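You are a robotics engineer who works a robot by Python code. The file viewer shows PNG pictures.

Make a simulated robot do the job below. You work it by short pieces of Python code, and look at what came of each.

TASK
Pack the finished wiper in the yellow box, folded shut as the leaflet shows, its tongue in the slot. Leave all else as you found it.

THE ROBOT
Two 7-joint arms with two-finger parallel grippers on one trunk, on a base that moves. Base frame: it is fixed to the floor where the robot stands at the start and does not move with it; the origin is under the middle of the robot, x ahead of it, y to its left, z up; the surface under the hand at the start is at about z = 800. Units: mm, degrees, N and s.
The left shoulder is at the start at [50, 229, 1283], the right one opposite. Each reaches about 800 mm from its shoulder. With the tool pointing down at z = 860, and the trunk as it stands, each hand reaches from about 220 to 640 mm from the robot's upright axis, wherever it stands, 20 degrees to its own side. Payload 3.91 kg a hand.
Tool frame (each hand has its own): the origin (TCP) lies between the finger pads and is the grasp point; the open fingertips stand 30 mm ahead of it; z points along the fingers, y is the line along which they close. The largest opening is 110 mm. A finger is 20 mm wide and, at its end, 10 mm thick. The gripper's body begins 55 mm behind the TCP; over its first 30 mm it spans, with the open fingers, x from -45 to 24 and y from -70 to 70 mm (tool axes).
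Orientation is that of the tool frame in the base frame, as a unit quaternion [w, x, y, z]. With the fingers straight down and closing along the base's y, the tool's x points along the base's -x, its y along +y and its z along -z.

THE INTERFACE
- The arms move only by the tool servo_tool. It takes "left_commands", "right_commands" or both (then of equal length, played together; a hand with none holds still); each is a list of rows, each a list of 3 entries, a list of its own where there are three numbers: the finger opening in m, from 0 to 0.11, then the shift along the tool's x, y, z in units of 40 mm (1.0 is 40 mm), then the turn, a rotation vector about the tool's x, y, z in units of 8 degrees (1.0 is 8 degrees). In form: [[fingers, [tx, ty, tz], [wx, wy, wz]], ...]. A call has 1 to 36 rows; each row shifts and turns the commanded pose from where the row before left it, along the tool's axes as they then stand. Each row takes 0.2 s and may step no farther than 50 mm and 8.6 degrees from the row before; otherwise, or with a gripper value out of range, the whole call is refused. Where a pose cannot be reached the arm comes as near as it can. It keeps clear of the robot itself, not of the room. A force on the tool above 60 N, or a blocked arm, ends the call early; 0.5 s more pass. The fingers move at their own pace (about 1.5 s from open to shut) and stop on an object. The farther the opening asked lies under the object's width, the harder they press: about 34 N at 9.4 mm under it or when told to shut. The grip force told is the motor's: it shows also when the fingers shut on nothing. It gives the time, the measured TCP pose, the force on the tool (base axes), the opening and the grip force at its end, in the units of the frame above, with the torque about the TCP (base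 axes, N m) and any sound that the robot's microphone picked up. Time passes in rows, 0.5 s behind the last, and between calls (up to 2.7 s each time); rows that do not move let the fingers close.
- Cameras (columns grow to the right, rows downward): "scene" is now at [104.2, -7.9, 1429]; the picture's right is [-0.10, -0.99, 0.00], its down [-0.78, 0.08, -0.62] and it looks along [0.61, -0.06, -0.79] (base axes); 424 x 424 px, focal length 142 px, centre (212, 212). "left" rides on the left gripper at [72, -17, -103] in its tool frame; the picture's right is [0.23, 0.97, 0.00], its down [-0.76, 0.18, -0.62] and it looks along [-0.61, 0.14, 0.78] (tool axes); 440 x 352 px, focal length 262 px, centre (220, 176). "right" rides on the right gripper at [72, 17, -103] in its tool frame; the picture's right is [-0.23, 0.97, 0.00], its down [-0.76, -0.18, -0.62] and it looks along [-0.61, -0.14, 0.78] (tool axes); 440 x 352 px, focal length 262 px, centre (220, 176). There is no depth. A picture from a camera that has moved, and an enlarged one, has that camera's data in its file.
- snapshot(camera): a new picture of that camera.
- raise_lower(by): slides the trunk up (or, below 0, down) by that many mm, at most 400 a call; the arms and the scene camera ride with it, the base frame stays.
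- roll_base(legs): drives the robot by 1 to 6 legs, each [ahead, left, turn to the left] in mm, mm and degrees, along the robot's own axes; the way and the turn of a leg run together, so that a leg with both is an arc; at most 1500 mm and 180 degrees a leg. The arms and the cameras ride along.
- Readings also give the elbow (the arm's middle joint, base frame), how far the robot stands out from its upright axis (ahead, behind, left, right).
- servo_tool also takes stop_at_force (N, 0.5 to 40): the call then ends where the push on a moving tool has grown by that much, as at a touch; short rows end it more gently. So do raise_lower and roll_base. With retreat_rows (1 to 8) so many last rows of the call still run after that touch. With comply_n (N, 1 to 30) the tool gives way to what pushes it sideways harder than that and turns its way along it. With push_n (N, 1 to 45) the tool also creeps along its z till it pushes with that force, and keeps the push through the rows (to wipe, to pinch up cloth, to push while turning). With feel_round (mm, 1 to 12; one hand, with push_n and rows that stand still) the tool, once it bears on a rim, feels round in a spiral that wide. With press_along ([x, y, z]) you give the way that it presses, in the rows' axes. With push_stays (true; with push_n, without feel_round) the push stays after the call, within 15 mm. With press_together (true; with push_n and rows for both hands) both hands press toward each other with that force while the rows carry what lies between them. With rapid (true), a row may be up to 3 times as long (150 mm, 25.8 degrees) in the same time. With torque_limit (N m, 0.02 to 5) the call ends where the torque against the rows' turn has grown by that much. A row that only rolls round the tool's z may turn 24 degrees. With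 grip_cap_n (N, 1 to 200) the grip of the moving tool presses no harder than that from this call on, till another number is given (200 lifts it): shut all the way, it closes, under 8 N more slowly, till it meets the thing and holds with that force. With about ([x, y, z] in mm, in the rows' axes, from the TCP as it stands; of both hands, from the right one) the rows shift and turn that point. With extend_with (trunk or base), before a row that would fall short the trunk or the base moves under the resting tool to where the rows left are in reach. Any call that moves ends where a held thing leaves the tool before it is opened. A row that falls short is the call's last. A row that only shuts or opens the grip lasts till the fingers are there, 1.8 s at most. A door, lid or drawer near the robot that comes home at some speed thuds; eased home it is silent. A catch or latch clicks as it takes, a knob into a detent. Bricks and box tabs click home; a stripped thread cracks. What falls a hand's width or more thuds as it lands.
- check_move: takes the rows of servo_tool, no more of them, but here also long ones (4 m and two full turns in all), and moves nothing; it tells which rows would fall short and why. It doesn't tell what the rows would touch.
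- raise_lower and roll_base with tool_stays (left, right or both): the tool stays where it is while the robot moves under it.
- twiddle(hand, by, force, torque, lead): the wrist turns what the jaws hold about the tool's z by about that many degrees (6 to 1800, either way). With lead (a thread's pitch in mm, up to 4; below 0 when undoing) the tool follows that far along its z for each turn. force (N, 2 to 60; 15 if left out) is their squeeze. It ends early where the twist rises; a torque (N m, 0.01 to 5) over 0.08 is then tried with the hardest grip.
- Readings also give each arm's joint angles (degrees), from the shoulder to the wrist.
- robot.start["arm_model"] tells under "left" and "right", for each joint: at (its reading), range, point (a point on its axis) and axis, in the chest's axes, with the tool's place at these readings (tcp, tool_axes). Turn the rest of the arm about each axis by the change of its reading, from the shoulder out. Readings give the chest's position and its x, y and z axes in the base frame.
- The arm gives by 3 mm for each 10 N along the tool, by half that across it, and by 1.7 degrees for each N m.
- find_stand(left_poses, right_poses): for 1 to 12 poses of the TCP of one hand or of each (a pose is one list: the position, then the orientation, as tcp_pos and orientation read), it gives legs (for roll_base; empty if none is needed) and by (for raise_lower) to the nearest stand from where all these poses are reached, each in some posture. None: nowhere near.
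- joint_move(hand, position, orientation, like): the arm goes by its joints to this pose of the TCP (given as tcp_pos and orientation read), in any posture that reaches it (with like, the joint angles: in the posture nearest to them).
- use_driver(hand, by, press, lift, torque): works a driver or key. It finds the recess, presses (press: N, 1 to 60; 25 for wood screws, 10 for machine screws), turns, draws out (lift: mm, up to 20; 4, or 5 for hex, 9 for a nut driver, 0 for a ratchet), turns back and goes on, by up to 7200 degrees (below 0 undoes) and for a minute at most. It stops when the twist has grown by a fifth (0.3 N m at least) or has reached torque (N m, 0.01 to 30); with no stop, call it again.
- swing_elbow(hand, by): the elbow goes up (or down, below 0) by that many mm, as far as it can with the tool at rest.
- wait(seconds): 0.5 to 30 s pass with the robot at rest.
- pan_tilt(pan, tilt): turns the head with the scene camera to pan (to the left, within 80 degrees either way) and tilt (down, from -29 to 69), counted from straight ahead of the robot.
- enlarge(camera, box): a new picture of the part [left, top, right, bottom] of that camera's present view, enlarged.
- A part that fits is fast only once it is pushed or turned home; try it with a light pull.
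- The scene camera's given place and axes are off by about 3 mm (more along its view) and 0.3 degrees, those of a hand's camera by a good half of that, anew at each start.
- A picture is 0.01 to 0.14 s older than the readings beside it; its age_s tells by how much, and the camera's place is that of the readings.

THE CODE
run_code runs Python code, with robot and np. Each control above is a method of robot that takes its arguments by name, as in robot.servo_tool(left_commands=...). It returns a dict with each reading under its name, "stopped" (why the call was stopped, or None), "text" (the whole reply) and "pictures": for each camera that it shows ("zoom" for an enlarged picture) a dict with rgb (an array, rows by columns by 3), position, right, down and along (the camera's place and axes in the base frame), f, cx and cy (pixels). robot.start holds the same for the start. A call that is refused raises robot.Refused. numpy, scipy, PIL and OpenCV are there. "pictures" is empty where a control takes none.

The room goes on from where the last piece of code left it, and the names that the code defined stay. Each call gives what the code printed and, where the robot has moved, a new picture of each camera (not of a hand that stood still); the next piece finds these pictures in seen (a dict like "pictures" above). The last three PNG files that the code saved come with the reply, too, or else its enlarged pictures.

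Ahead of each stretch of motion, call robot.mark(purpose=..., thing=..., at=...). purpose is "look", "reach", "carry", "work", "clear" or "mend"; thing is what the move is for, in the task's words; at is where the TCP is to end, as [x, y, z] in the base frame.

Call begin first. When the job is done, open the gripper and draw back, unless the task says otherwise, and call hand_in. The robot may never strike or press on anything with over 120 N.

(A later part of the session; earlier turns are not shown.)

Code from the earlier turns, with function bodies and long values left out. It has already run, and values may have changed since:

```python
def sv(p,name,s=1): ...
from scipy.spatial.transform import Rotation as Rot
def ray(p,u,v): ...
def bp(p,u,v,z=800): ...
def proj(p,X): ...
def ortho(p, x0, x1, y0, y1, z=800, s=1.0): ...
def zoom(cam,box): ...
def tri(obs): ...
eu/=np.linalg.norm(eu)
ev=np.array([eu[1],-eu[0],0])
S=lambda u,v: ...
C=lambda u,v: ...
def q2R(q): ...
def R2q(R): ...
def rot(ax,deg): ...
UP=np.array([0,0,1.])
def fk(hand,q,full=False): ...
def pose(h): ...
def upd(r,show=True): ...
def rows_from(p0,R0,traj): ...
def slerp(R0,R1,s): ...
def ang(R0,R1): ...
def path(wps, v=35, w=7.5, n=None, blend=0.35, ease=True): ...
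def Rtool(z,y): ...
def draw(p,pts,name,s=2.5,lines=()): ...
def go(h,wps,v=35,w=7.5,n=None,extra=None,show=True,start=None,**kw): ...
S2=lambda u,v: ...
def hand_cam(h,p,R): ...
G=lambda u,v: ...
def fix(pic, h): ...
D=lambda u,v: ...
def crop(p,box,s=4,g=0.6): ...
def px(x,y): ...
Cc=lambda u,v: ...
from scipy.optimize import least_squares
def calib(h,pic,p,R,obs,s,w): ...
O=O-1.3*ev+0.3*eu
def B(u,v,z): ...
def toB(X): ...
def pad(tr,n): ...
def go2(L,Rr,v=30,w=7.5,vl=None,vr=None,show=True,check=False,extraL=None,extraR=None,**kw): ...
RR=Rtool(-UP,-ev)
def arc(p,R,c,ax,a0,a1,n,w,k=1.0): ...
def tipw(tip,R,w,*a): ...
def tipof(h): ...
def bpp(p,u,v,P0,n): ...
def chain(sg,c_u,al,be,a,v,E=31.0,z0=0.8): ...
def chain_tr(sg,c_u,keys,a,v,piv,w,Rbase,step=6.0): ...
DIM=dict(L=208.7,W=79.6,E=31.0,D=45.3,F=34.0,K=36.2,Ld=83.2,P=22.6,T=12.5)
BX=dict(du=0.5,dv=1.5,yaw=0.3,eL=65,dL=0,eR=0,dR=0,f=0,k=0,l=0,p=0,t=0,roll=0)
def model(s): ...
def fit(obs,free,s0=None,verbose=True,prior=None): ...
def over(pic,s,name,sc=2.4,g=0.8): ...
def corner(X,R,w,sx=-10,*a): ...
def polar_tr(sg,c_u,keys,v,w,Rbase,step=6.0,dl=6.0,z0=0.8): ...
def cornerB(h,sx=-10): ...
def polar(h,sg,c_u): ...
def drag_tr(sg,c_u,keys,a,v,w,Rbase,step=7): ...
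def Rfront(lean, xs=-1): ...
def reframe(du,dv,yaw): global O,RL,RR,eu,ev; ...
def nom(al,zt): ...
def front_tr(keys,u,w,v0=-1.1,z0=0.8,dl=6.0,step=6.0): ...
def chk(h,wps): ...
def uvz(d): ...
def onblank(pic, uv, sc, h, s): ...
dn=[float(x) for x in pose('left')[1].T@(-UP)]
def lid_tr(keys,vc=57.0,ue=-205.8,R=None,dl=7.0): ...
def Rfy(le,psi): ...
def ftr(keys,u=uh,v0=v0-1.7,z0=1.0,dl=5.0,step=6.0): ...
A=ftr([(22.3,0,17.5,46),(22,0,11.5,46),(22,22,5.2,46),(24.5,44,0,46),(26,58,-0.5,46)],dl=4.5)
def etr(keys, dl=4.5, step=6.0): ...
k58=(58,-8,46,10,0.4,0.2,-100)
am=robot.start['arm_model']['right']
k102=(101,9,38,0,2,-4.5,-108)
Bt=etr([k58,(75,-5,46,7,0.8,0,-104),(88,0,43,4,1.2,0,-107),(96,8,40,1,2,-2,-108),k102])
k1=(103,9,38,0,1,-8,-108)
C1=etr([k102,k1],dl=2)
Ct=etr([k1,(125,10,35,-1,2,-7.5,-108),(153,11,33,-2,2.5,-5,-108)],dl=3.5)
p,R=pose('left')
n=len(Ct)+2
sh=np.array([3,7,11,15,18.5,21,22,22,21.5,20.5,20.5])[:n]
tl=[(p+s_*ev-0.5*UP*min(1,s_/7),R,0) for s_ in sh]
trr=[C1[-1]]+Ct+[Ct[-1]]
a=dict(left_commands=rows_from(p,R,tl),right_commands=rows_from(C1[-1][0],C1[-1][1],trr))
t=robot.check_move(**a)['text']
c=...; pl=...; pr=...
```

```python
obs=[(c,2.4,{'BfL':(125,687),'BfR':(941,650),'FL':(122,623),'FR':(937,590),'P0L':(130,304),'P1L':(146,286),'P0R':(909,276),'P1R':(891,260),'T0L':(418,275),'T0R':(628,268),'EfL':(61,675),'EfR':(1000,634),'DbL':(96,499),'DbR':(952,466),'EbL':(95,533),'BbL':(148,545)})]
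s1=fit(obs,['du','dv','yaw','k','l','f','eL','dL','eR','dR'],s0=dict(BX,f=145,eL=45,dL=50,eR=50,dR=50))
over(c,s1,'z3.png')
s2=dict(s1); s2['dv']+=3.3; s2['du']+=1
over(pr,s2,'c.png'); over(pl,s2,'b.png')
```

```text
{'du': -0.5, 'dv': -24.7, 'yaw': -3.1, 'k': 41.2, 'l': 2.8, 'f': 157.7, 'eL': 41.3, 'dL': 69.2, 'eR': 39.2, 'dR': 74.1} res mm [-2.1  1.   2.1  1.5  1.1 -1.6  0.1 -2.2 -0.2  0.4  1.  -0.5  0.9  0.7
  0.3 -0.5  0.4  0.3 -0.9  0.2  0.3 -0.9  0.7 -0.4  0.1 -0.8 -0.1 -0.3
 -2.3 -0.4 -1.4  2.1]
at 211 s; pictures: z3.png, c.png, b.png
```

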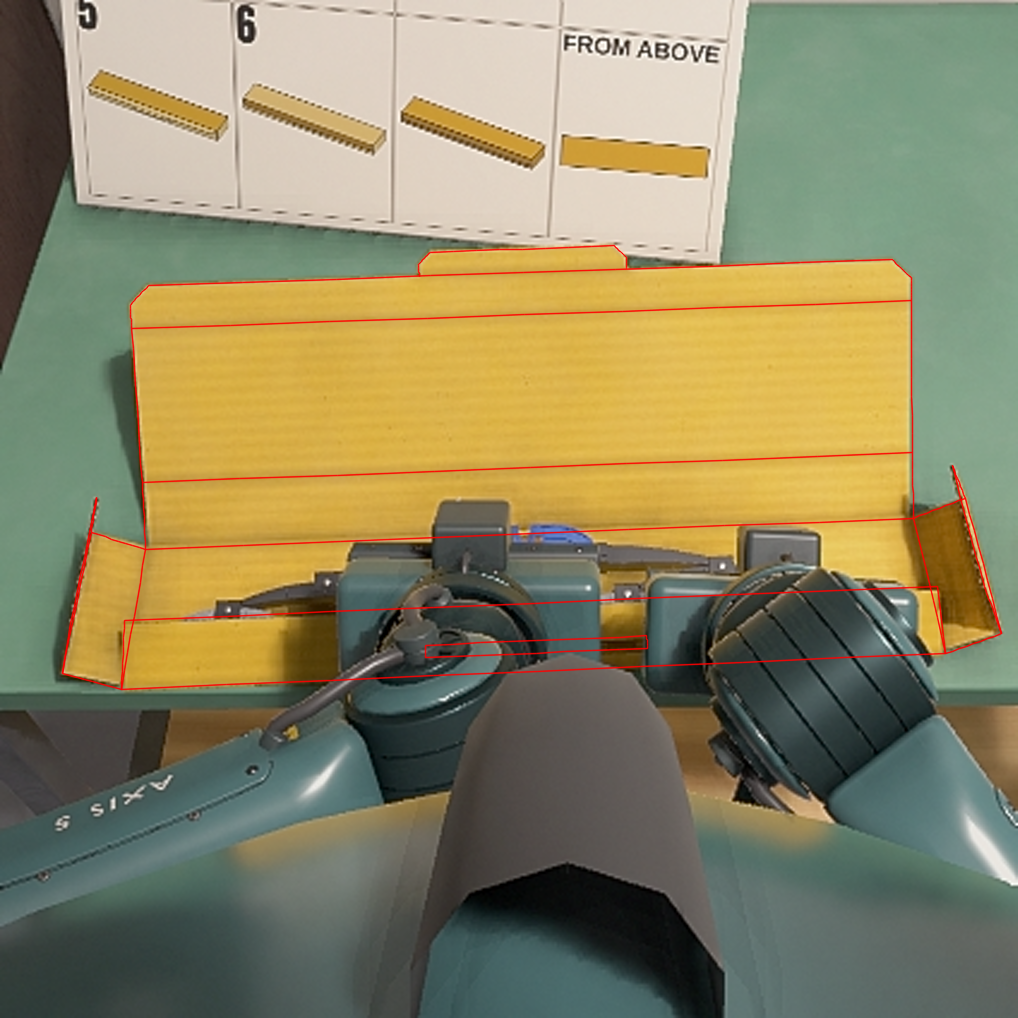

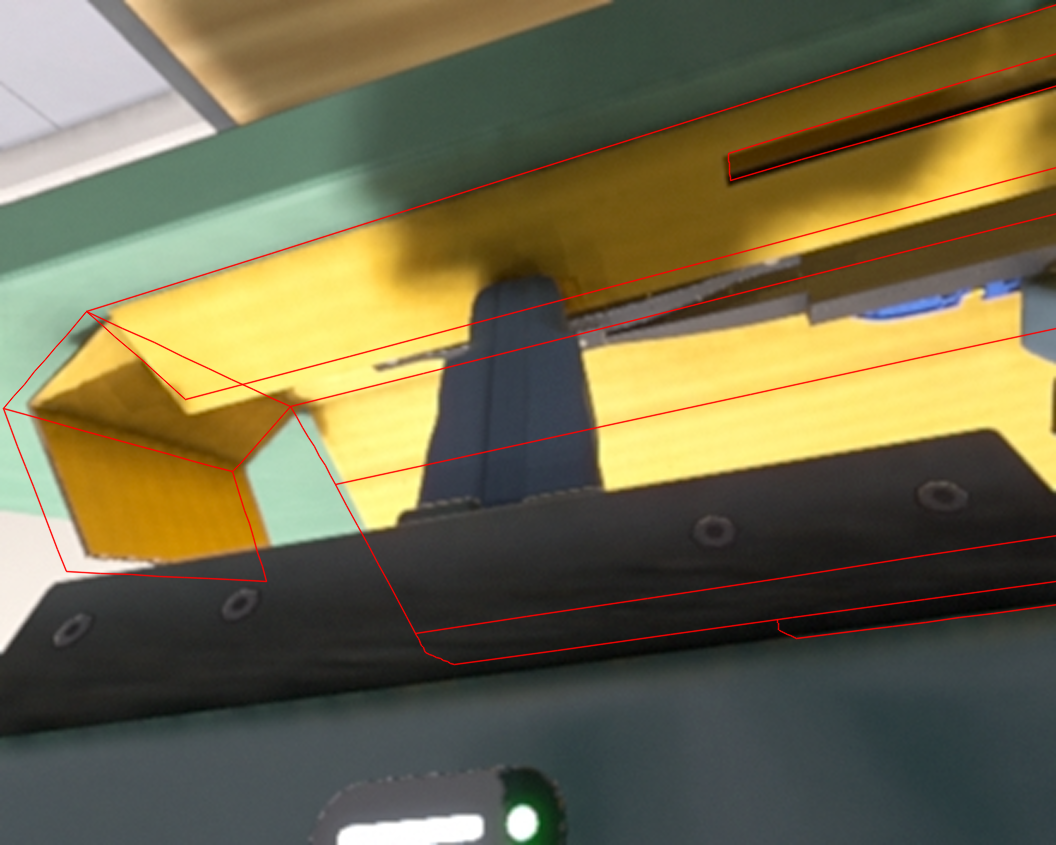

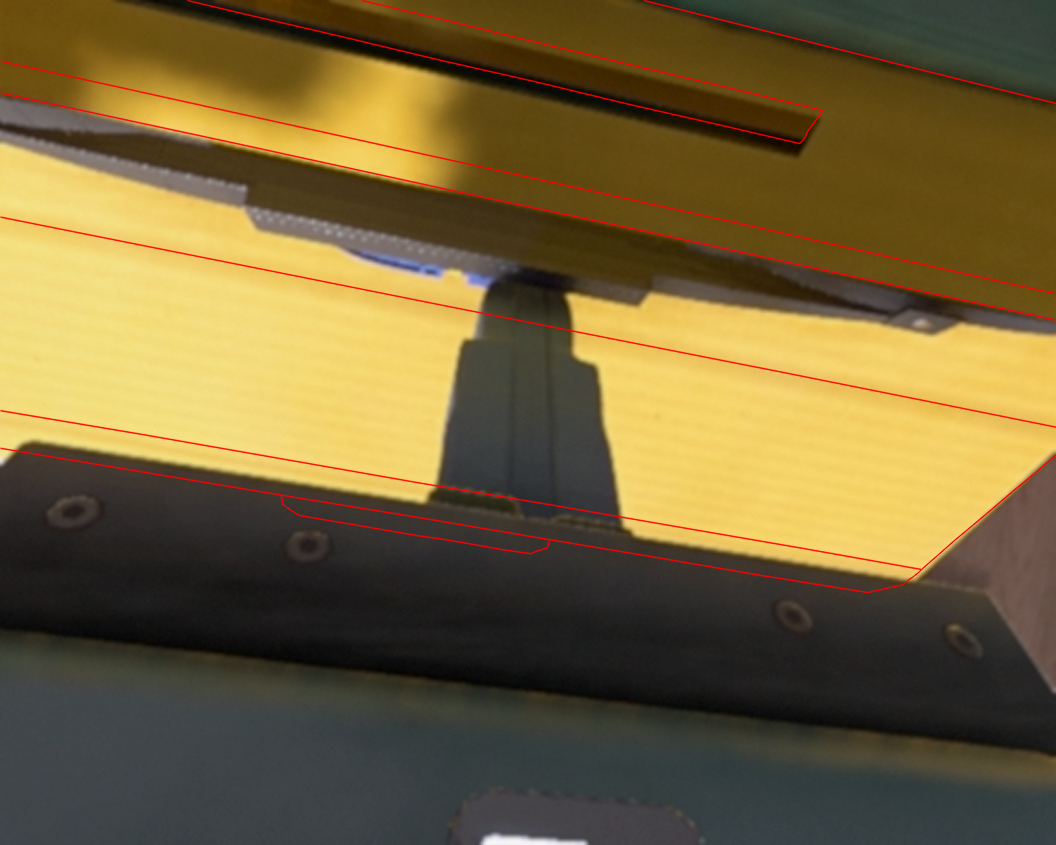

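```python
back=Ct[::-1][1:]+[C1[-1]]+[corner(B(-108,-19,32.5),Rfy(40,1),0),corner(B(-108,-25,33),Rfy(40,2),0),corner(B(-108,-31,34),Rfy(40,3),0),corner(B(-109,-40,38),Rfy(40,4),0)]
rows=rows_from(Ct[-1][0],Ct[-1][1],back)
t=robot.check_move(right_commands=rows)['text']; print(len(rows),t)
robot.mark(purpose="clear",thing="yellow box front wall",at=[float(x) for x in back[-1][0]])
r=upd(robot.servo_tool(right_commands=rows))
print(cornerB('left',10),cornerB('right'),cornerB('right',10))
c=zoom('scene',(150,195,260,265)); sv(c,'z3.png',2.4)
pr=fix(robot.snapshot(camera="right")['pictures']['right'],'right'); over(pr,dict(s2,f=83,eL=60,eR=60),'c.png')
pl=fix(robot.snapshot(camera="left")['pictures']['left'],'left'); over(pl,dict(s2,f=83,eL=60,eR=60),'b.png')
```

```text
13 every row is in reach
t 214.2 stopped: None
  left [857.2, 230.3, 850.7] F [0.0, -2.7, 6.8] M [-0.18, -0.04, -0.01] w 0.0 g 25.8 q [19.1, 19.2, -67.7, 97.7, -23.3, -69.5, 75.8]
  right [714.3, 307.6, 855.2] F [0.4, -0.8, -0.1] M [-0.01, -0.04, 0.02] w 0.0 g 26.3 q [-11.8, 17.1, -41.0, 116.8, 157.8, 66.7, -135.0]
  | right joints allow a turn about the tool's z of: [0.0, -60.0]
[25.9 40.9 23.8] [-107.9  -38.2   38.6] [-108.8  -53.5   25.8]
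at 214 s; pictures: scene, right, z3.png, c.png, b.png
```

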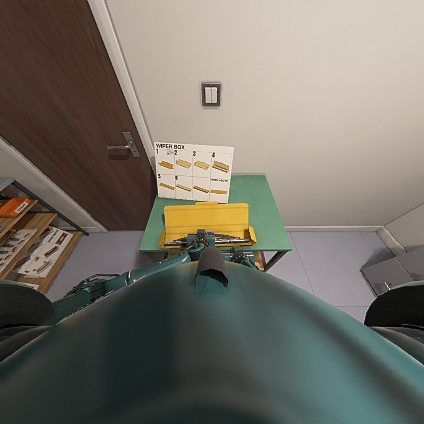

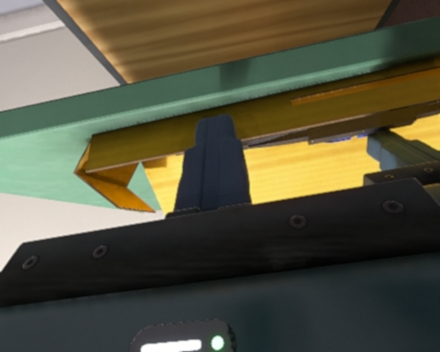

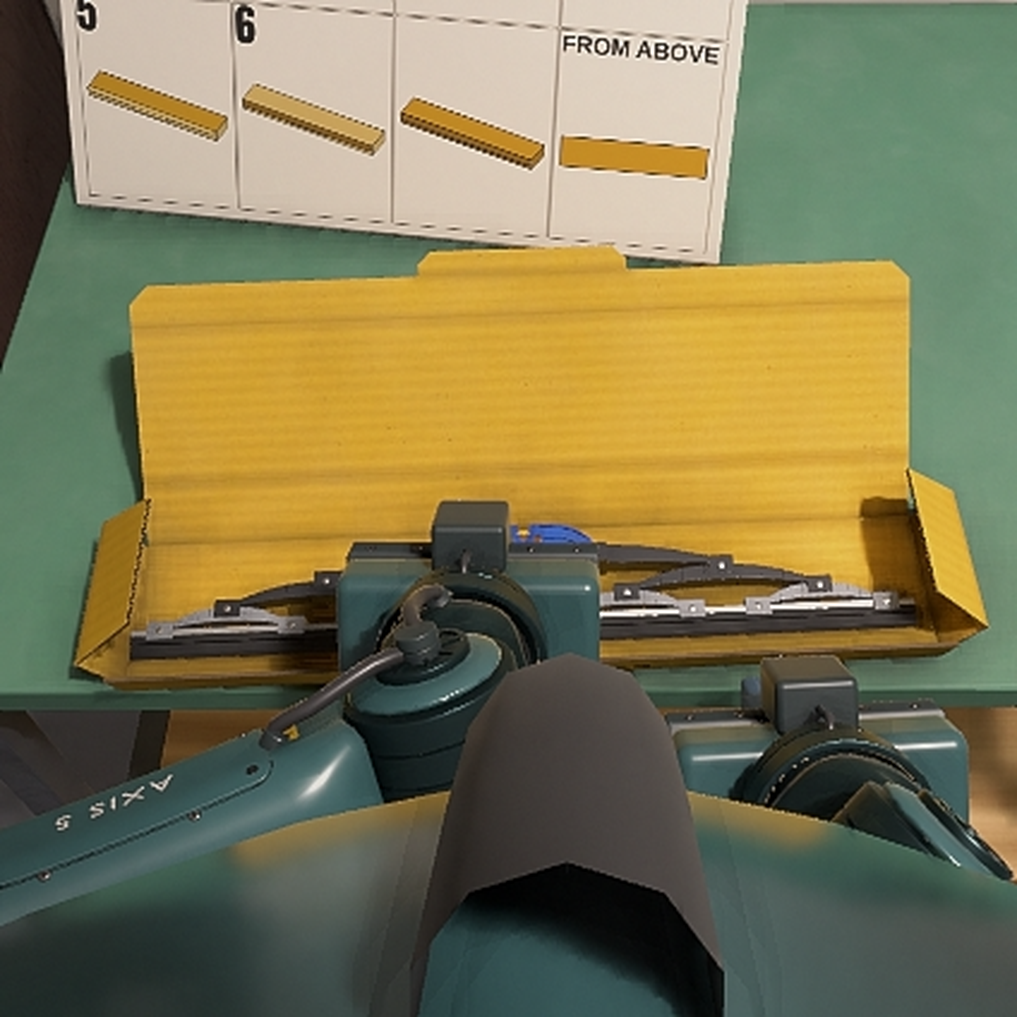

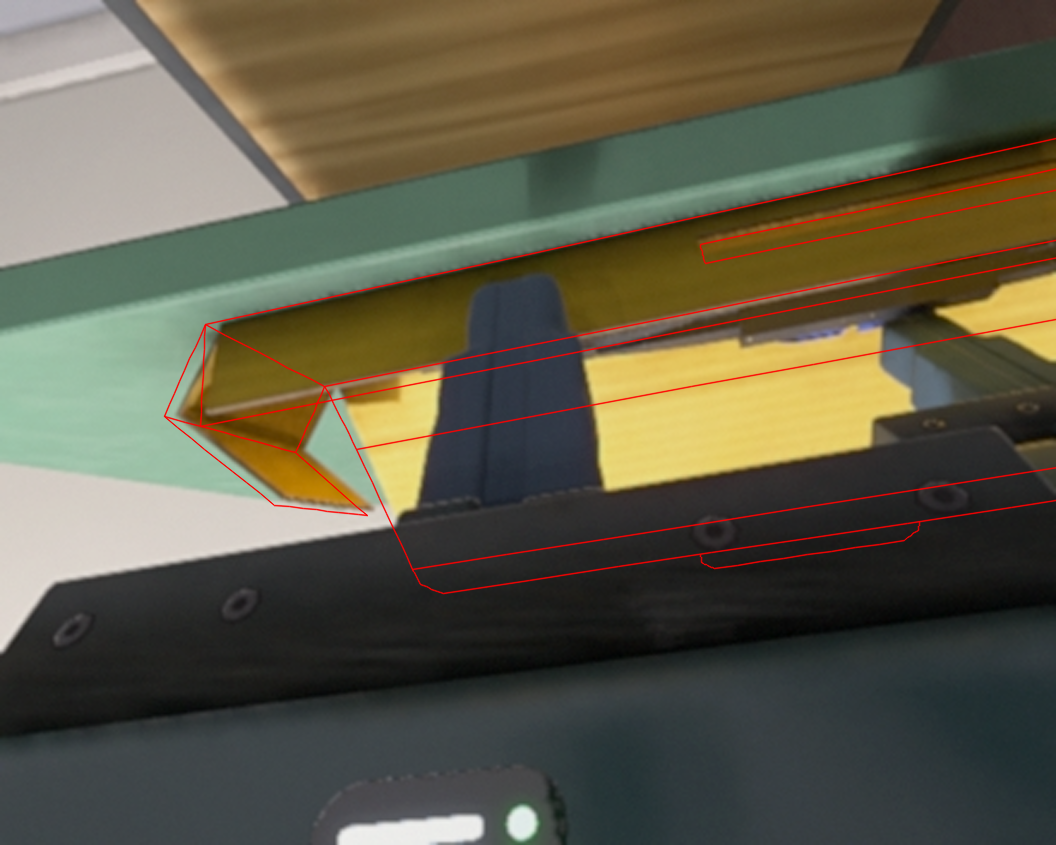

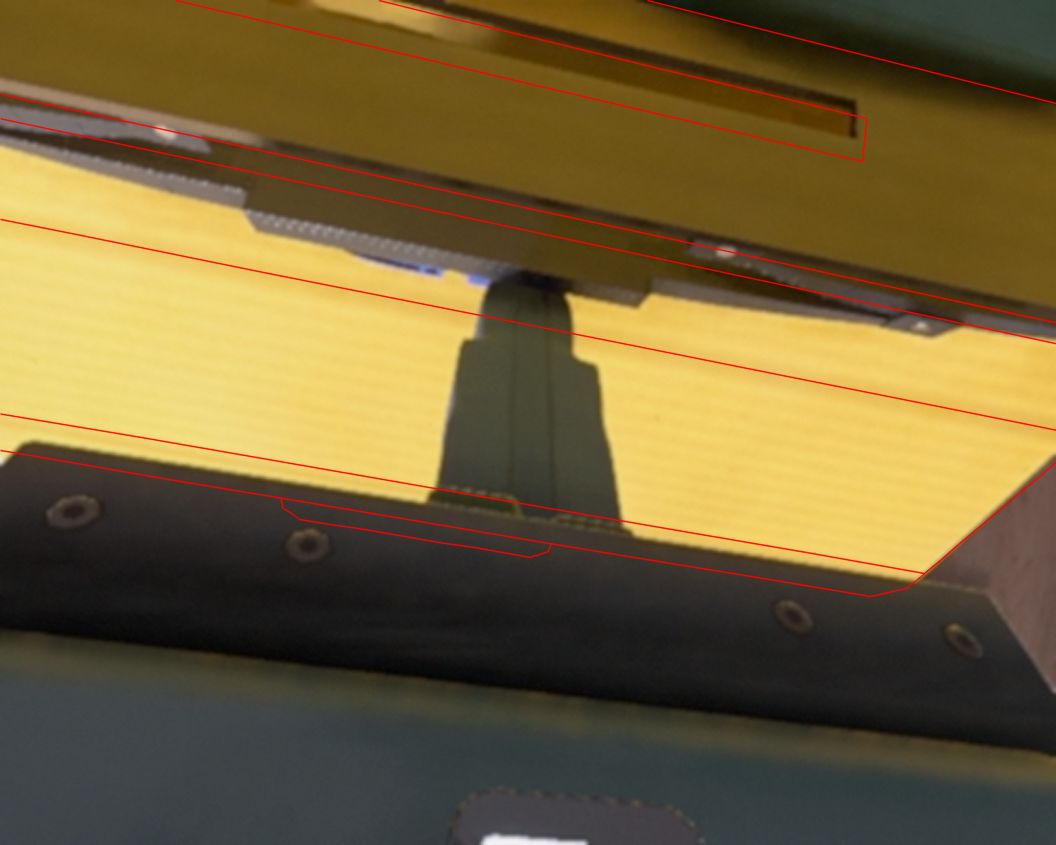

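```python
cl=zoom('scene',(155,240,185,275)); sv(cl,'z1.png',2)
cr=zoom('scene',(235,236,265,271)); sv(cr,'z2.png',2)
zr=fix(zoom('right',(50,115,170,225)),'right'); sv(zr,'z3.png',2.2)
```

```text
at 214 s; pictures: z1.png, z2.png, z3.png
```

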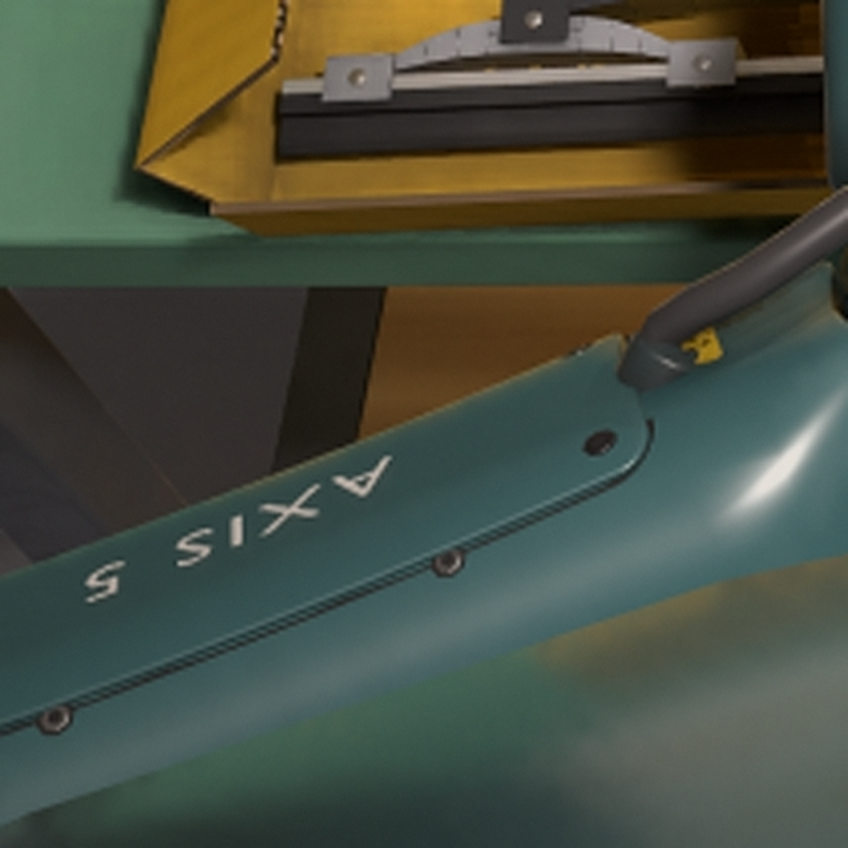

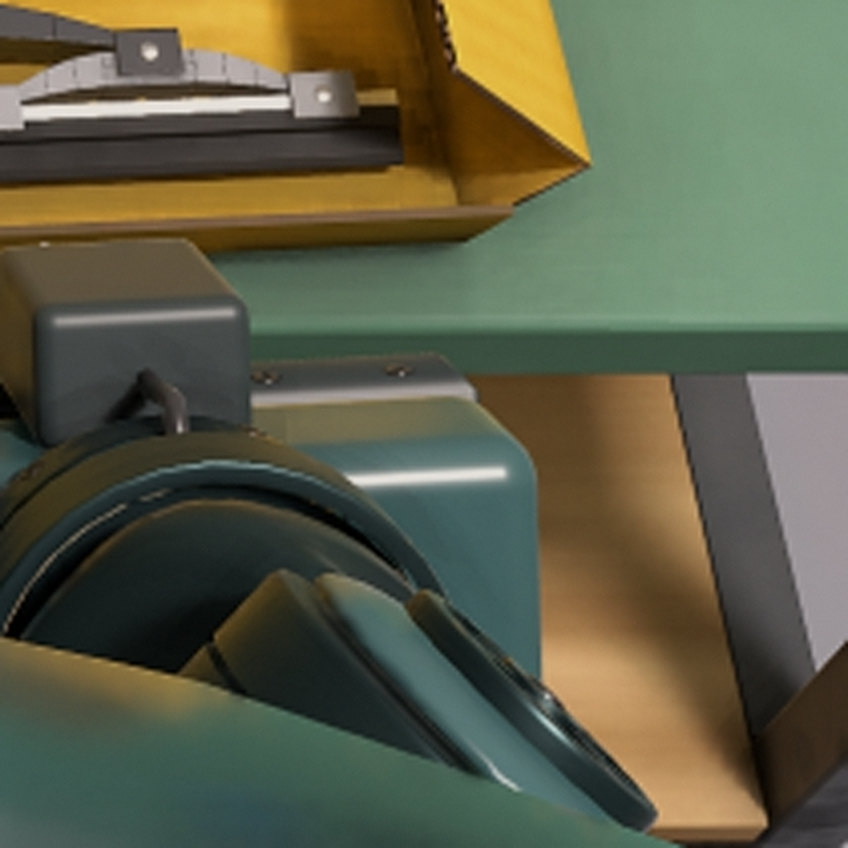

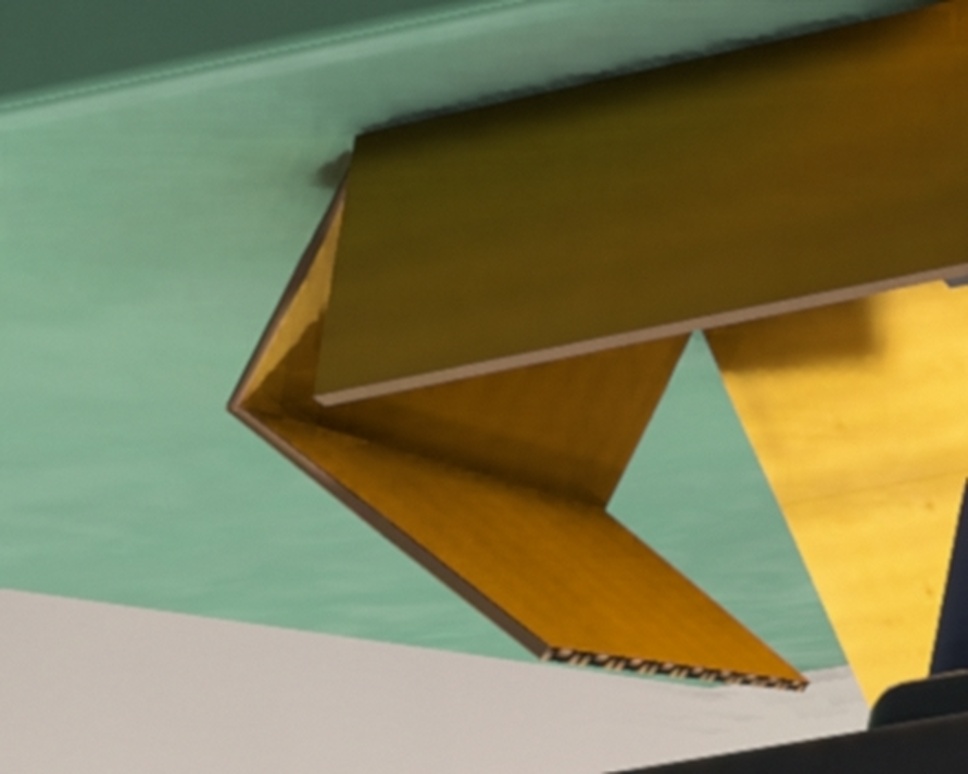

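```python
o1=[(cl,2,{'BfL':(260,234),'FL':(210,209),'EfL':(137,167),'DfL':(277,60)}),(cr,2,{'BfR':(468,238),'FR':(513,211),'EfR':(590,163),'DfR':(455,70)})]
L0=DIM['L']
for LL in (208.7,207,206):
    DIM['L']=LL
    s1=fit(o1,['du','dv','yaw','f','eL','dL','eR','dR'],s0=dict(s2,f=80,eL=60,eR=60))
DIM['L']=206.5
s1=fit(o1,['du','dv','yaw','f','eL','dL','eR','dR'],s0=dict(s2,f=80,eL=60,eR=60))
s3=fit([(zr,2.2,{'BfR':(357,138),'FR':(318,402),'EfR':(230,408),'DfR':(545,655),'DbR':(806,687),'EbR':(607,510)})],['du','dv','f','eR','dR'],s0=s1)
M=model(s3); print({k:toB(M[k]) for k in ('BfL','BfR','EfL','EfR','DfL','DfR','DbL','DbR','FL','FR')})
```

```text
{'du': -0.3, 'dv': -24.0, 'yaw': -3.0, 'f': 72.7, 'eL': 63.0, 'dL': 73.6, 'eR': 58.5, 'dR': 75.9} res mm [-1.  -1.  -2.4 -0.1  0.2  0.4 -0.   0.   1.2 -1.   2.2 -0.5 -0.1  0.8
 -0.1 -0.2]
{'du': -0.3, 'dv': -24.0, 'yaw': -3.1, 'f': 72.3, 'eL': 59.5, 'dL': 76.5, 'eR': 54.9, 'dR': 78.9} res mm [ 0.7 -1.  -0.7  0.1  0.5  0.8 -0.1  0.3 -0.5 -1.   0.5 -0.2 -0.4  1.2
  0.   0.1]
{'du': -0.3, 'dv': -24.0, 'yaw': -3.1, 'f': 72.1, 'eL': 57.5, 'dL': 78.2, 'eR': 52.8, 'dR': 80.6} res mm [ 1.7 -1.1  0.3  0.2  0.7  1.  -0.1  0.5 -1.5 -1.  -0.5 -0.1 -0.7  1.5
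  0.1  0.2]
{'du': -0.3, 'dv': -24.0, 'yaw': -3.1, 'f': 72.2, 'eL': 58.5, 'dL': 77.4, 'eR': 53.8, 'dR': 79.7} res mm [ 1.2 -1.1 -0.2  0.1  0.6  0.9 -0.1  0.4 -1.  -1.   0.  -0.2 -0.6  1.3
  0.1  0.1]
{'du': 3.1, 'dv': -19.3, 'f': 72.3, 'eR': 56.2, 'dR': 77.8} res mm [ 0.6  0.2 -0.6  0.8 -0.2 -0.9  0.5  0.3  0.6  0.6 -0.8 -0.3]
{'BfL': array([209.3, -30.3,   1.2]), 'BfR': array([-203.1,   -8.3,    1.2]), 'EfL': array([225.5, -30.8,  27.6]), 'EfR': array([-220.3,   -6.9,   27. ]), 'DfL': array([193.3, -23.7,  59.2]), 'DfR': array([-188.6,   -3.3,   59.6]), 'DbL': array([197. ,  44.4,  59.2]), 'DbR': array([-184.9,   64.8,   59.6]), 'FL': array([208.8, -40.6,  33.6]), 'FR': array([-203.6,  -18.6,   33.6])}
at 214 s; pictures: none, as the robot has not moved
```

```python
print([ (j) for j in np.round(am['range'],0)])
O_old,eu_old,ev_old=O.copy(),eu.copy(),ev.copy()
reframe(1.0,-20.3,-3.1)
BX=dict(s1,du=0,dv=0,yaw=0,k=41,l=3); print(BX)
print(cornerB('left',10),cornerB('right'))
print([uvz(RR[:,i]) for i in range(3)])
M=model(BX); print({k:toB(M[k]) for k in ('KR','LR','P1R','T2R')})
W=[corner(B(-110,-25,80),Rfront(32),0),tipw(B(-125,60,150),slerp(Rfront(30),RR,0.6),0),tipw(B(-105,190,135),RR,0),tipw(B(-90,212,100),RR,0),tipw(B(-88,204,66),RR,0)]
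print(chk('right',W))
p,R=pose('right'); tr=path([(p,R,0)]+W,v=35); print(len(tr),chk('right',tr))
```

```text
[array([-66., 170.]), array([-23., 147.]), array([-147.,  147.]), array([  2., 144.]), array([-164.,  164.]), array([-115.,  115.]), array([-172.,  172.])]
{'du': 0, 'dv': 0, 'yaw': 0, 'eL': 58.505496861724474, 'dL': 77.37392060970843, 'eR': 53.834404061917645, 'dR': 79.74636041091674, 'f': 72.18701062638706, 'k': 41, 'l': 3, 'p': 0, 't': 0, 'roll': 0}
[21.5 62.5 23.8] [-107.7  -23.7   38.6]
[array([-1., -0.,  0.]), array([-0., -1.,  0.]), array([ 0.,  0., -1.])]
{'KR': array([-206.5,  106.9,   24.9]), 'LR': array([-206.5,  166.8,   82.7]), 'P1R': array([-196.2,  183. ,   98.4]), 'T2R': array([-49. , 192. , 107.1])}
right hand would fall short: row 1, 2, 3, 4, 5 (row 1: the arm would meet the robot's body; short by 10.0 mm and 2.0 degrees; another posture of the arm reaches the last pose; with extend_with the robot looks for a place from which the rows are in reach)
19 right hand would fall short: row 3, 4, 5, 6, 7, 8, 9, 10, 11, 12, 13, 14, 15, 16, 17, 18 (row 3: the arm would meet the robot's body; short by 20.0 mm and 5.0 degrees; another posture of the arm reaches the last pose; with extend_with the robot looks for a place from which the rows are in reach)
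at 214 s; pictures: scene
```

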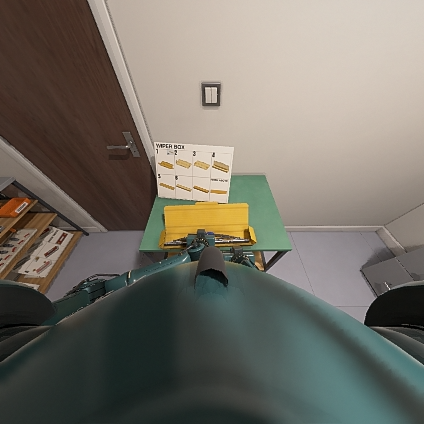

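```python
CH=np.array(r['chest position']); CA=np.array(r['chest axes'])  # rows = axes
def fkb(h,q):
    P,R_,pts,ax=fk(h,q,True); return CH+CA.T@P, CA.T@R_, (CH+pts@CA)
q0=np.array(r['right_joint angles']); P_,R_,pts=fkb('right',q0); print(P_,pose('right')[0],ang(R_,pose('right')[1]))
rng=np.array(am['range'])
def ik(h,p,R,qs,wq=0.02):
    def res(q):
        P_,R_,_=fkb(h,q); return np.concatenate([P_-p,Rot.from_matrix(R.T@R_).as_rotvec()*300,(q-qs)*wq])
    so=least_squares(res,np.clip(qs,rng[:,0]+4,rng[:,1]-4),bounds=(rng[:,0]+3,rng[:,1]-3)); return so.x,np.linalg.norm(so.fun[:6])
def sweep(qa,qb,n=10):
    for s in np.linspace(0,1,n+1):
        P_,R_,pts=fkb('right',qa+(qb-qa)*s)
        print(round(s,1),'tip',toB(P_+30*R_[:,2]),'cam',toB(P_+R_@np.array([72,17,-103.])),'wrist',toB(pts[5]),'z',uvz(R_[:,2]))
for name,tgt in [('above',tipw(B(-150,150,190),RR,0)),('behind',tipw(B(-88,204,66),RR,0))]:
    q1,e=ik('right',tgt[0],tgt[1],np.array([35,25,-30,55,40,-50,-40.])); print(name,np.round(q1),round(e,1))
    if name=='above': sweep(q0,q1)
print(np.round(r['left_joint angles']))
```

```text
[713.67759855 308.55980362 854.49978172] [714.3 307.6 855.2] 0.21904545241481213
above [  58.   16.  -48.   74.   49. -108.  -53.] 0.0
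0.0 tip [-108.4  -32.4   31.5] cam [ -93.6 -173.2   87.4] wrist [-111.1 -173.7  200.1] z [ 0.01  0.64 -0.77]
0.1 tip [-87.2  53.7  96.9] cam [-83.5 -98.4  97.3] wrist [-110.5 -139.   200.5] z [ 0.11  0.88 -0.47]
0.2 tip [-51.8 105.7 170.3] cam [-70.1 -37.2 121.5] wrist [-111.  -103.3  205.1] z [ 0.27  0.95 -0.16]
0.3 tip [ -6.  124.8 231.3] cam [-54.9   6.6 148.7] wrist [-112.4  -67.   214.3] z [0.48 0.87 0.08]
0.4 tip [ 40.7 120.3 264.8] cam [-42.7  35.6 169.8] wrist [-114.8  -30.9  228.1] z [0.71 0.69 0.17]
0.5 tip [ 75.7 106.7 265.4] cam [-40.5  56.2 181.1] wrist [-118.3    4.6  246.8] z [0.88 0.46 0.08]
0.6 tip [ 87.   97.3 239.1] cam [-54.   75.  186.6] wrist [-122.8   38.9  270.2] z [ 0.95  0.27 -0.14]
0.7 tip [ 66.9 100.4 201.1] cam [-85.1  95.2 195.5] wrist [-128.2   71.2  298.5] z [ 0.89  0.13 -0.44]
0.8 tip [ 14.7 115.9 170.4] cam [-129.8  115.   218.2] wrist [-134.6  101.   331.4] z [ 0.68  0.07 -0.73]
0.9 tip [-62.3 136.3 163.7] cam [-179.3  129.4  260.8] wrist [-141.9  127.5  368.6] z [ 0.36  0.04 -0.93]
1.0 tip [-150.  150.  190.] cam [-222.  133.  323.] wrist [-150.   150.1  410. ] z [ 0.  0. -1.]
behind [ 61.  -8. -45.  24.  35. -81. -68.] 0.0
[ 19.  19. -68.  98. -23. -70.  76.]
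at 214 s; pictures: none, as the robot has not moved
```

```python
p,R=pose('right')
for du,dv,dz in [(-70,-5,60),(-100,0,70)]:
    p1=p+du*eu+dv*ev+dz*UP
    print(chk('right',[(p+0.33*(p1-p)+8*UP,R,0),(p+0.66*(p1-p)+6*UP,R,0),(p1,R,0)]))
    qa,e=ik('right',p1,R,q0); print(np.round(qa),e)
    tgt=tipw(B(-160,190,150),RR,0)
    q1,e=ik('right',tgt[0],tgt[1],np.array([40,20,-30,55,40,-70,-50.])); print(np.round(q1),round(e,1))
    sweep(qa,q1)
print(robot.find_stand(right_poses=[list(tipw(B(-88,204,66),RR,0)[0])+list(np.roll(Rot.from_matrix(RR).as_quat(),1))])['text'])
```

```text
right hand would fall short: row 2, 3 (row 2: the arm would meet the robot's body; short by 6.0 mm and 0.0 degrees; another posture of the arm reaches the last pose; with extend_with the robot looks for a place from which the rows are in reach)
[ -27.   -1.  -17.  131.  161.   66. -169.] 20.79196337381579
[  58.    9.  -43.   57.   41. -100.  -64.] 0.0
0.0 tip [-168.8  -39.2   92.6] cam [-146.9 -179.9  146.3] wrist [-159.6 -182.   259.7] z [-0.04  0.65 -0.76]
0.1 tip [-166.8   46.7  143.2] cam [-139.1 -103.   142.9] wrist [-145.  -145.1  248.8] z [-0.1   0.87 -0.48]
0.2 tip [-138.7  110.   208.6] cam [-124.9  -32.3  156.6] wrist [-131.7 -107.3  242.4] z [-0.03  0.99 -0.15]
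0.3 tip [-85.5 146.3 269.2] cam [-101.8   25.2  178.5] wrist [-120.7  -68.9  240.2] z [0.16 0.98 0.13]
0.4 tip [-17.8 158.2 305.2] cam [-73.5  67.  196.9] wrist [-112.7  -30.1  242.4] z [0.43 0.86 0.28]
0.5 tip [ 46.6 154.9 304.7] cam [-50.1  95.7 203.2] wrist [-108.4    9.   249.2] z [0.7  0.66 0.25]
0.6 tip [ 86.7 149.1 268.5] cam [-44.  117.3 197.3] wrist [-108.6   48.1  261. ] z [0.89 0.46 0.03]
0.7 tip [ 85.8 151.1 211.5] cam [-64.  137.2 188.9] wrist [-113.6   86.6  278.4] z [ 0.91  0.29 -0.3 ]
0.8 tip [ 37.6 163.7 157.9] cam [-110.2  156.2  193.4] wrist [-123.8  123.9  302.1] z [ 0.73  0.18 -0.66]
0.9 tip [-50.9 180.8 132.2] cam [-172.   170.   223.7] wrist [-139.3  158.9  332.5] z [ 0.4   0.1  -0.91]
1.0 tip [-160.  190.  150.] cam [-232.  173.  283.] wrist [-160.1  190.1  370. ] z [ 0.  0. -1.]
right hand would fall short: row 2, 3 (row 2: the arm would meet the robot's body; short by 29.0 mm and 0.0 degrees; another posture of the arm reaches the last pose; with extend_with the robot looks for a place from which the rows are in reach)
[ -26.   -0.  -16.  133.  161.   68. -169.] 37.12241507721988
[  58.    9.  -43.   57.   41. -100.  -64.] 0.0
0.0 tip [-191.3  -36.   102.4] cam [-163.5 -176.5  153.9] wrist [-172.4 -179.9  267.7] z [-0.09  0.65 -0.75]
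0.1 tip [-188.9   49.5  153.3] cam [-155.9  -99.1  150.7] wrist [-157.6 -142.4  256.3] z [-0.14  0.87 -0.47]
0.2 tip [-159.8  113.1  218.7] cam [-141.3  -28.   164.6] wrist [-143.7 -104.2  249.5] z [-0.07  0.99 -0.14]
0.3 tip [-104.9  150.4  279. ] cam [-117.1   30.1  186.6] wrist [-131.7  -65.6  247.1] z [0.12 0.98 0.14]
0.4 tip [-34.3 163.6 314.8] cam [-86.9  72.3 205.1] wrist [-122.3  -26.9  248.9] z [0.4  0.87 0.3 ]
0.5 tip [ 33.6 161.4 314. ] cam [-60.9 101.1 211.1] wrist [-116.6   11.8  255.3] z [0.68 0.68 0.27]
0.6 tip [ 77.7 155.8 277.1] cam [-51.7 122.2 204.4] wrist [-115.    50.3  266.5] z [0.88 0.48 0.05]
0.7 tip [ 80.5 156.9 218.6] cam [-69.  141.  194.6] wrist [-118.3   88.2  283. ] z [ 0.9   0.31 -0.29]
0.8 tip [ 35.  167.7 162.7] cam [-112.9  158.5  197.2] wrist [-126.8  124.8  305.4] z [ 0.74  0.2  -0.65]
0.9 tip [-51.7 182.7 134.4] cam [-173.2  171.   225.4] wrist [-140.7  159.2  334.2] z [ 0.4   0.11 -0.91]
1.0 tip [-160.  190.  150.] cam [-232.  173.  283.] wrist [-160.1  190.1  370. ] z [ 0.  0. -1.]
legs: [[0.0, 0.0, 30.0]]
by: 0.0
at 214 s; pictures: scene
```

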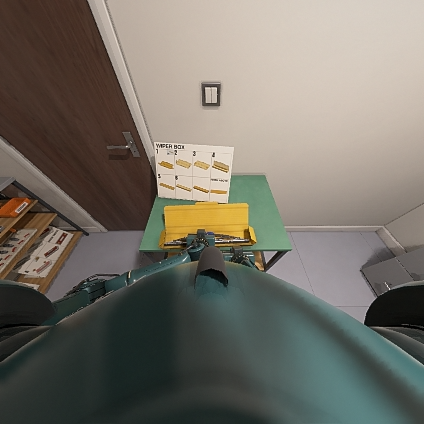

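```python
def RRl(le): # closing along v, leaning toward the robot by le
    a=rot(eu,le)@RR
    return a if a[:,2]@ev*le>=0 else rot(eu,-le)@RR
print([uvz(RRl(20)[:,i]) for i in range(3)])
def quat(R_): return [float(x) for x in np.roll(Rot.from_matrix(R_).as_quat(),1)]
def fe(X,R_,w): # pose with the front finger's outer bottom edge at X
    return (np.array(X)-R_@np.array([0,w/2+10,30.]),R_,w)
for le in (12,20,28):
    tg=fe(B(-88,196,80),RRl(le),0)
    print(le,robot.find_stand(right_poses=[[float(x) for x in tg[0]]+quat(tg[1])])['text'].replace('\n',' '),np.round(ik('right',tg[0],tg[1],np.array([40,20,-30,55,40,-70,-50.]))[0]))
p,R=pose('right'); p1=p-4*ev+50*UP
print(chk('right',[(p+0.5*(p1-p),R,0),(p1,R,0)]))
pl_,Rl_=pose('left'); cpl=pl_+Rl_@np.array([10,0,30.])
print(uvz(Rl_[:,2]),uvz(Rl_[:,1]))
for le in (58,62,66):
    R2=rot(eu,le-50)@Rl_
    if R2[2,2]<Rl_[2,2]: R2=rot(eu,50-le)@Rl_
    print(le,uvz(R2[:,2]),chk('left',[corner(cpl,slerp(Rl_,R2,0.5),0,10),corner(cpl,R2,0,10),corner(cpl-100*ev+35*UP,R2,0,10)]))
qa,e=ik('right',p1,R,q0); print(np.round(qa),e)
tgt=fe(B(-125,200,175),RRl(20),0)
q1,e=ik('right',tgt[0],tgt[1],np.array([40,20,-30,55,40,-70,-50.])); print(np.round(q1),round(e,1)); sweep(qa,q1)
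```

```text
[array([-1.,  0., -0.]), array([ 0.  , -0.94, -0.34]), array([ 0.  ,  0.34, -0.94])]
12 legs: [[0.0, 0.0, 15.0]] by: -100.0 [ 51.   2. -48.  54.  30. -83. -57.]
20 legs: [[0.0, 0.0, 15.0]] by: 0.0 [ 47.   6. -49.  65.  25. -79. -52.]
28 legs: [] by: -100.0 [ 42.   9. -50.  73.  18. -75. -48.]
every row is in reach
[-0.04  0.77 -0.64] [ 1.    0.05 -0.  ]
58 [-0.04  0.85 -0.53] every row is in reach
62 [-0.04  0.88 -0.47] every row is in reach
66 [-0.04  0.91 -0.4 ] every row is in reach
[ -11.   17.  -41.  126.  160.   76. -139.] 0.0019671407773147703
[ 52.  12. -46.  76.  31. -92. -53.] 0.0
0.0 tip [-107.8  -35.4   82.2] cam [ -93.5 -176.1  138.3] wrist [-111.3 -176.4  251. ] z [ 0.02  0.64 -0.77]
0.1 tip [-99.4  49.7 145.3] cam [ -85.6 -101.9  143.5] wrist [-107.7 -145.4  246.7] z [ 0.04  0.89 -0.46]
0.2 tip [-74.3 102.9 219.2] cam [-75.3 -39.1 164.5] wrist [-105.2 -113.2  246. ] z [ 0.14  0.98 -0.12]
0.3 tip [-32.5 125.2 282.3] cam [-61.    7.6 190.1] wrist [-103.8  -80.2  249.1] z [0.32 0.93 0.15]
0.4 tip [ 18.1 126.  317.3] cam [-45.9  39.9 209.4] wrist [-103.5  -46.8  256.2] z [0.55 0.79 0.28]
0.5 tip [ 64.  119.3 316.4] cam [-37.   63.7 217.1] wrist [-104.4  -13.5  267.4] z [0.77 0.6  0.22]
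0.6 tip [ 89.9 118.7 284. ] cam [-42.   85.4 215.6] wrist [-106.4   19.3  282.8] z [0.89 0.45 0.01]
0.7 tip [ 83.7 131.8 235. ] cam [-65.1 108.  213.9] wrist [-109.5   50.9  302.3] z [ 0.88  0.37 -0.31]
0.8 tip [ 41.1 157.9 189.8] cam [-104.7  129.5  223. ] wrist [-113.6   81.   326. ] z [ 0.7   0.35 -0.62]
0.9 tip [-33.1 188.1 167.2] cam [-152.7  144.7  250.7] wrist [-118.8  109.   353.7] z [ 0.39  0.36 -0.85]
1.0 tip [-125.   209.4  178.4] cam [-197.   147.9  297.6] wrist [-125.   134.2  385.2] z [ 0.    0.34 -0.94]
at 214 s; pictures: scene
```

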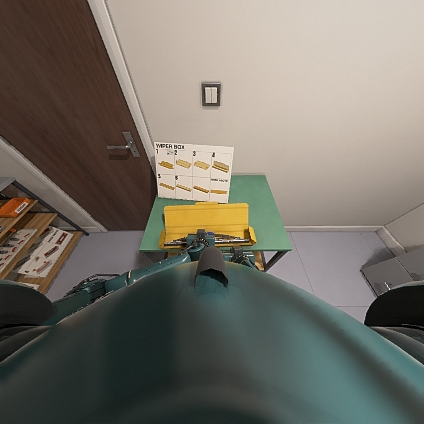

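```python
for u in (-88,-120,-150):
    for le in (20,28):
        tg=fe(B(u,196,80),RRl(le),0)
        print(u,le,robot.find_stand(right_poses=[[float(x) for x in tg[0]]+quat(tg[1])])['text'].replace('\n',' '),'|',chk('right',[tg])[-190:])
for u in (-85,-100):
  for v in (50,110):
    tg=tipw(B(u,v,37),RRl(-7),0)
    print('hold',u,v,robot.find_stand(right_poses=[[float(x) for x in tg[0]]+quat(tg[1])])['text'].replace('\n',' '),np.round(ik('right',tg[0],tg[1],np.array([40,20,-30,55,40,-70,-50.]))[0]))
```

```text
-88 20 legs: [[0.0, 0.0, 15.0]] by: 0.0 | ld meet the robot's body; short by 222.0 mm and 81.0 degrees; another posture of the arm reaches the last pose; with extend_with the robot looks for a place from which the rows are in reach)
-88 28 legs: [] by: -100.0 | ld meet the robot's body; short by 205.0 mm and 74.0 degrees; another posture of the arm reaches the last pose; with extend_with the robot looks for a place from which the rows are in reach)
-120 20 legs: [[0.0, 0.0, 15.0]] by: 0.0 | ld meet the robot's body; short by 224.0 mm and 81.0 degrees; another posture of the arm reaches the last pose; with extend_with the robot looks for a place from which the rows are in reach)
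-120 28 legs: [] by: -100.0 | ld meet the robot's body; short by 210.0 mm and 76.0 degrees; another posture of the arm reaches the last pose; with extend_with the robot looks for a place from which the rows are in reach)
-150 20 legs: [] by: -200.0 | ld meet the robot's body; short by 229.0 mm and 82.0 degrees; another posture of the arm reaches the last pose; with extend_with the robot looks for a place from which the rows are in reach)
-150 28 legs: [] by: -100.0 | ld meet the robot's body; short by 215.0 mm and 77.0 degrees; another posture of the arm reaches the last pose; with extend_with the robot looks for a place from which the rows are in reach)
hold -85 50 legs: [] by: -100.0 [  37.    9.  -50.   76.   38. -100.  -48.]
hold -85 110 legs: [[0.0, 0.0, 15.0]] by: -100.0 [ 45.   3. -48.  56.  37. -95. -56.]
hold -100 50 legs: [] by: -100.0 [  37.   11.  -50.   78.   39. -101.  -48.]
hold -100 110 legs: [[0.0, 0.0, 15.0]] by: -100.0 [ 45.   5. -47.  58.  38. -96. -57.]
at 214 s; pictures: scene
```

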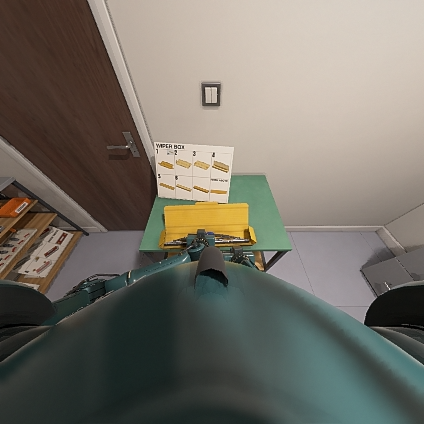

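```python
R2=rot(eu,12)@Rl_
if R2[2,2]<Rl_[2,2]: R2=rot(eu,-12)@Rl_
print(uvz(R2[:,2]))
tgt=fe(B(-120,200,170),RRl(20),0)
robot.mark(purpose="reach",thing="yellow box lid",at=[float(x) for x in fe(B(-95,196,82),RRl(20),0)[0]])
n=4
tl=[corner(cpl,slerp(Rl_,R2,s_),0,10) for s_ in (0.2,0.5,0.8,1)]
trr=[(p+(p1-p)*s_,R,0) for s_ in (0.15,0.45,0.8,1)]
r=upd(robot.servo_tool(left_commands=rows_from(pl_,Rl_,tl),right_commands=rows_from(p,R,trr)))
try:
    r=upd(robot.joint_move(hand='right',position=[float(x) for x in tgt[0]],orientation=quat(tgt[1]),like=[52,14,-50,76,31,-92,-53]))
except robot.Refused as e: print('refused',e)
print(cornerB('left',10),toB(tipof('right')))
c=zoom('scene',(150,195,260,265)); sv(c,'z3.png',2.4)
```

```text
[-0.04  0.88 -0.47]
t 215.3 stopped: None
  left [854.9, 237.3, 848.6] F [-0.1, -2.5, 6.6] M [-0.17, 0.05, -0.06] w 0.0 g 25.3 q [15.6, 19.2, -70.6, 94.3, -41.7, -65.8, 86.2]
  right [713.0, 312.8, 904.2] F [0.8, -0.1, -0.5] M [0.01, 0.01, 0.01] w 0.0 g 26.6 q [-10.8, 17.2, -41.3, 125.9, 159.6, 75.9, -138.4]
  | left joints allow a turn about the tool's z of: [310.0, -90.0]
  | right joints allow a turn about the tool's z of: [0.0, -50.0]
t 220.3 stopped: None
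  left [855.0, 237.5, 848.6] F [-0.1, -1.6, 7.4] M [-0.15, -0.02, 0.04] w 0.0 g 25.6 q [15.6, 19.2, -70.6, 94.3, -41.6, -65.8, 86.2]
  right [736.7, 58.5, 1001.1] F [-0.8, -0.7, 0.3] M [-0.03, 0.0, 0.03] w 0.0 g 27.3 q [53.1, 12.2, -47.8, 75.3, 32.3, -90.7, -52.0]
[20.2 60.2 25.7] [-120.8  209.4  172.9]
at 220 s; pictures: scene, right, left, z3.png
```

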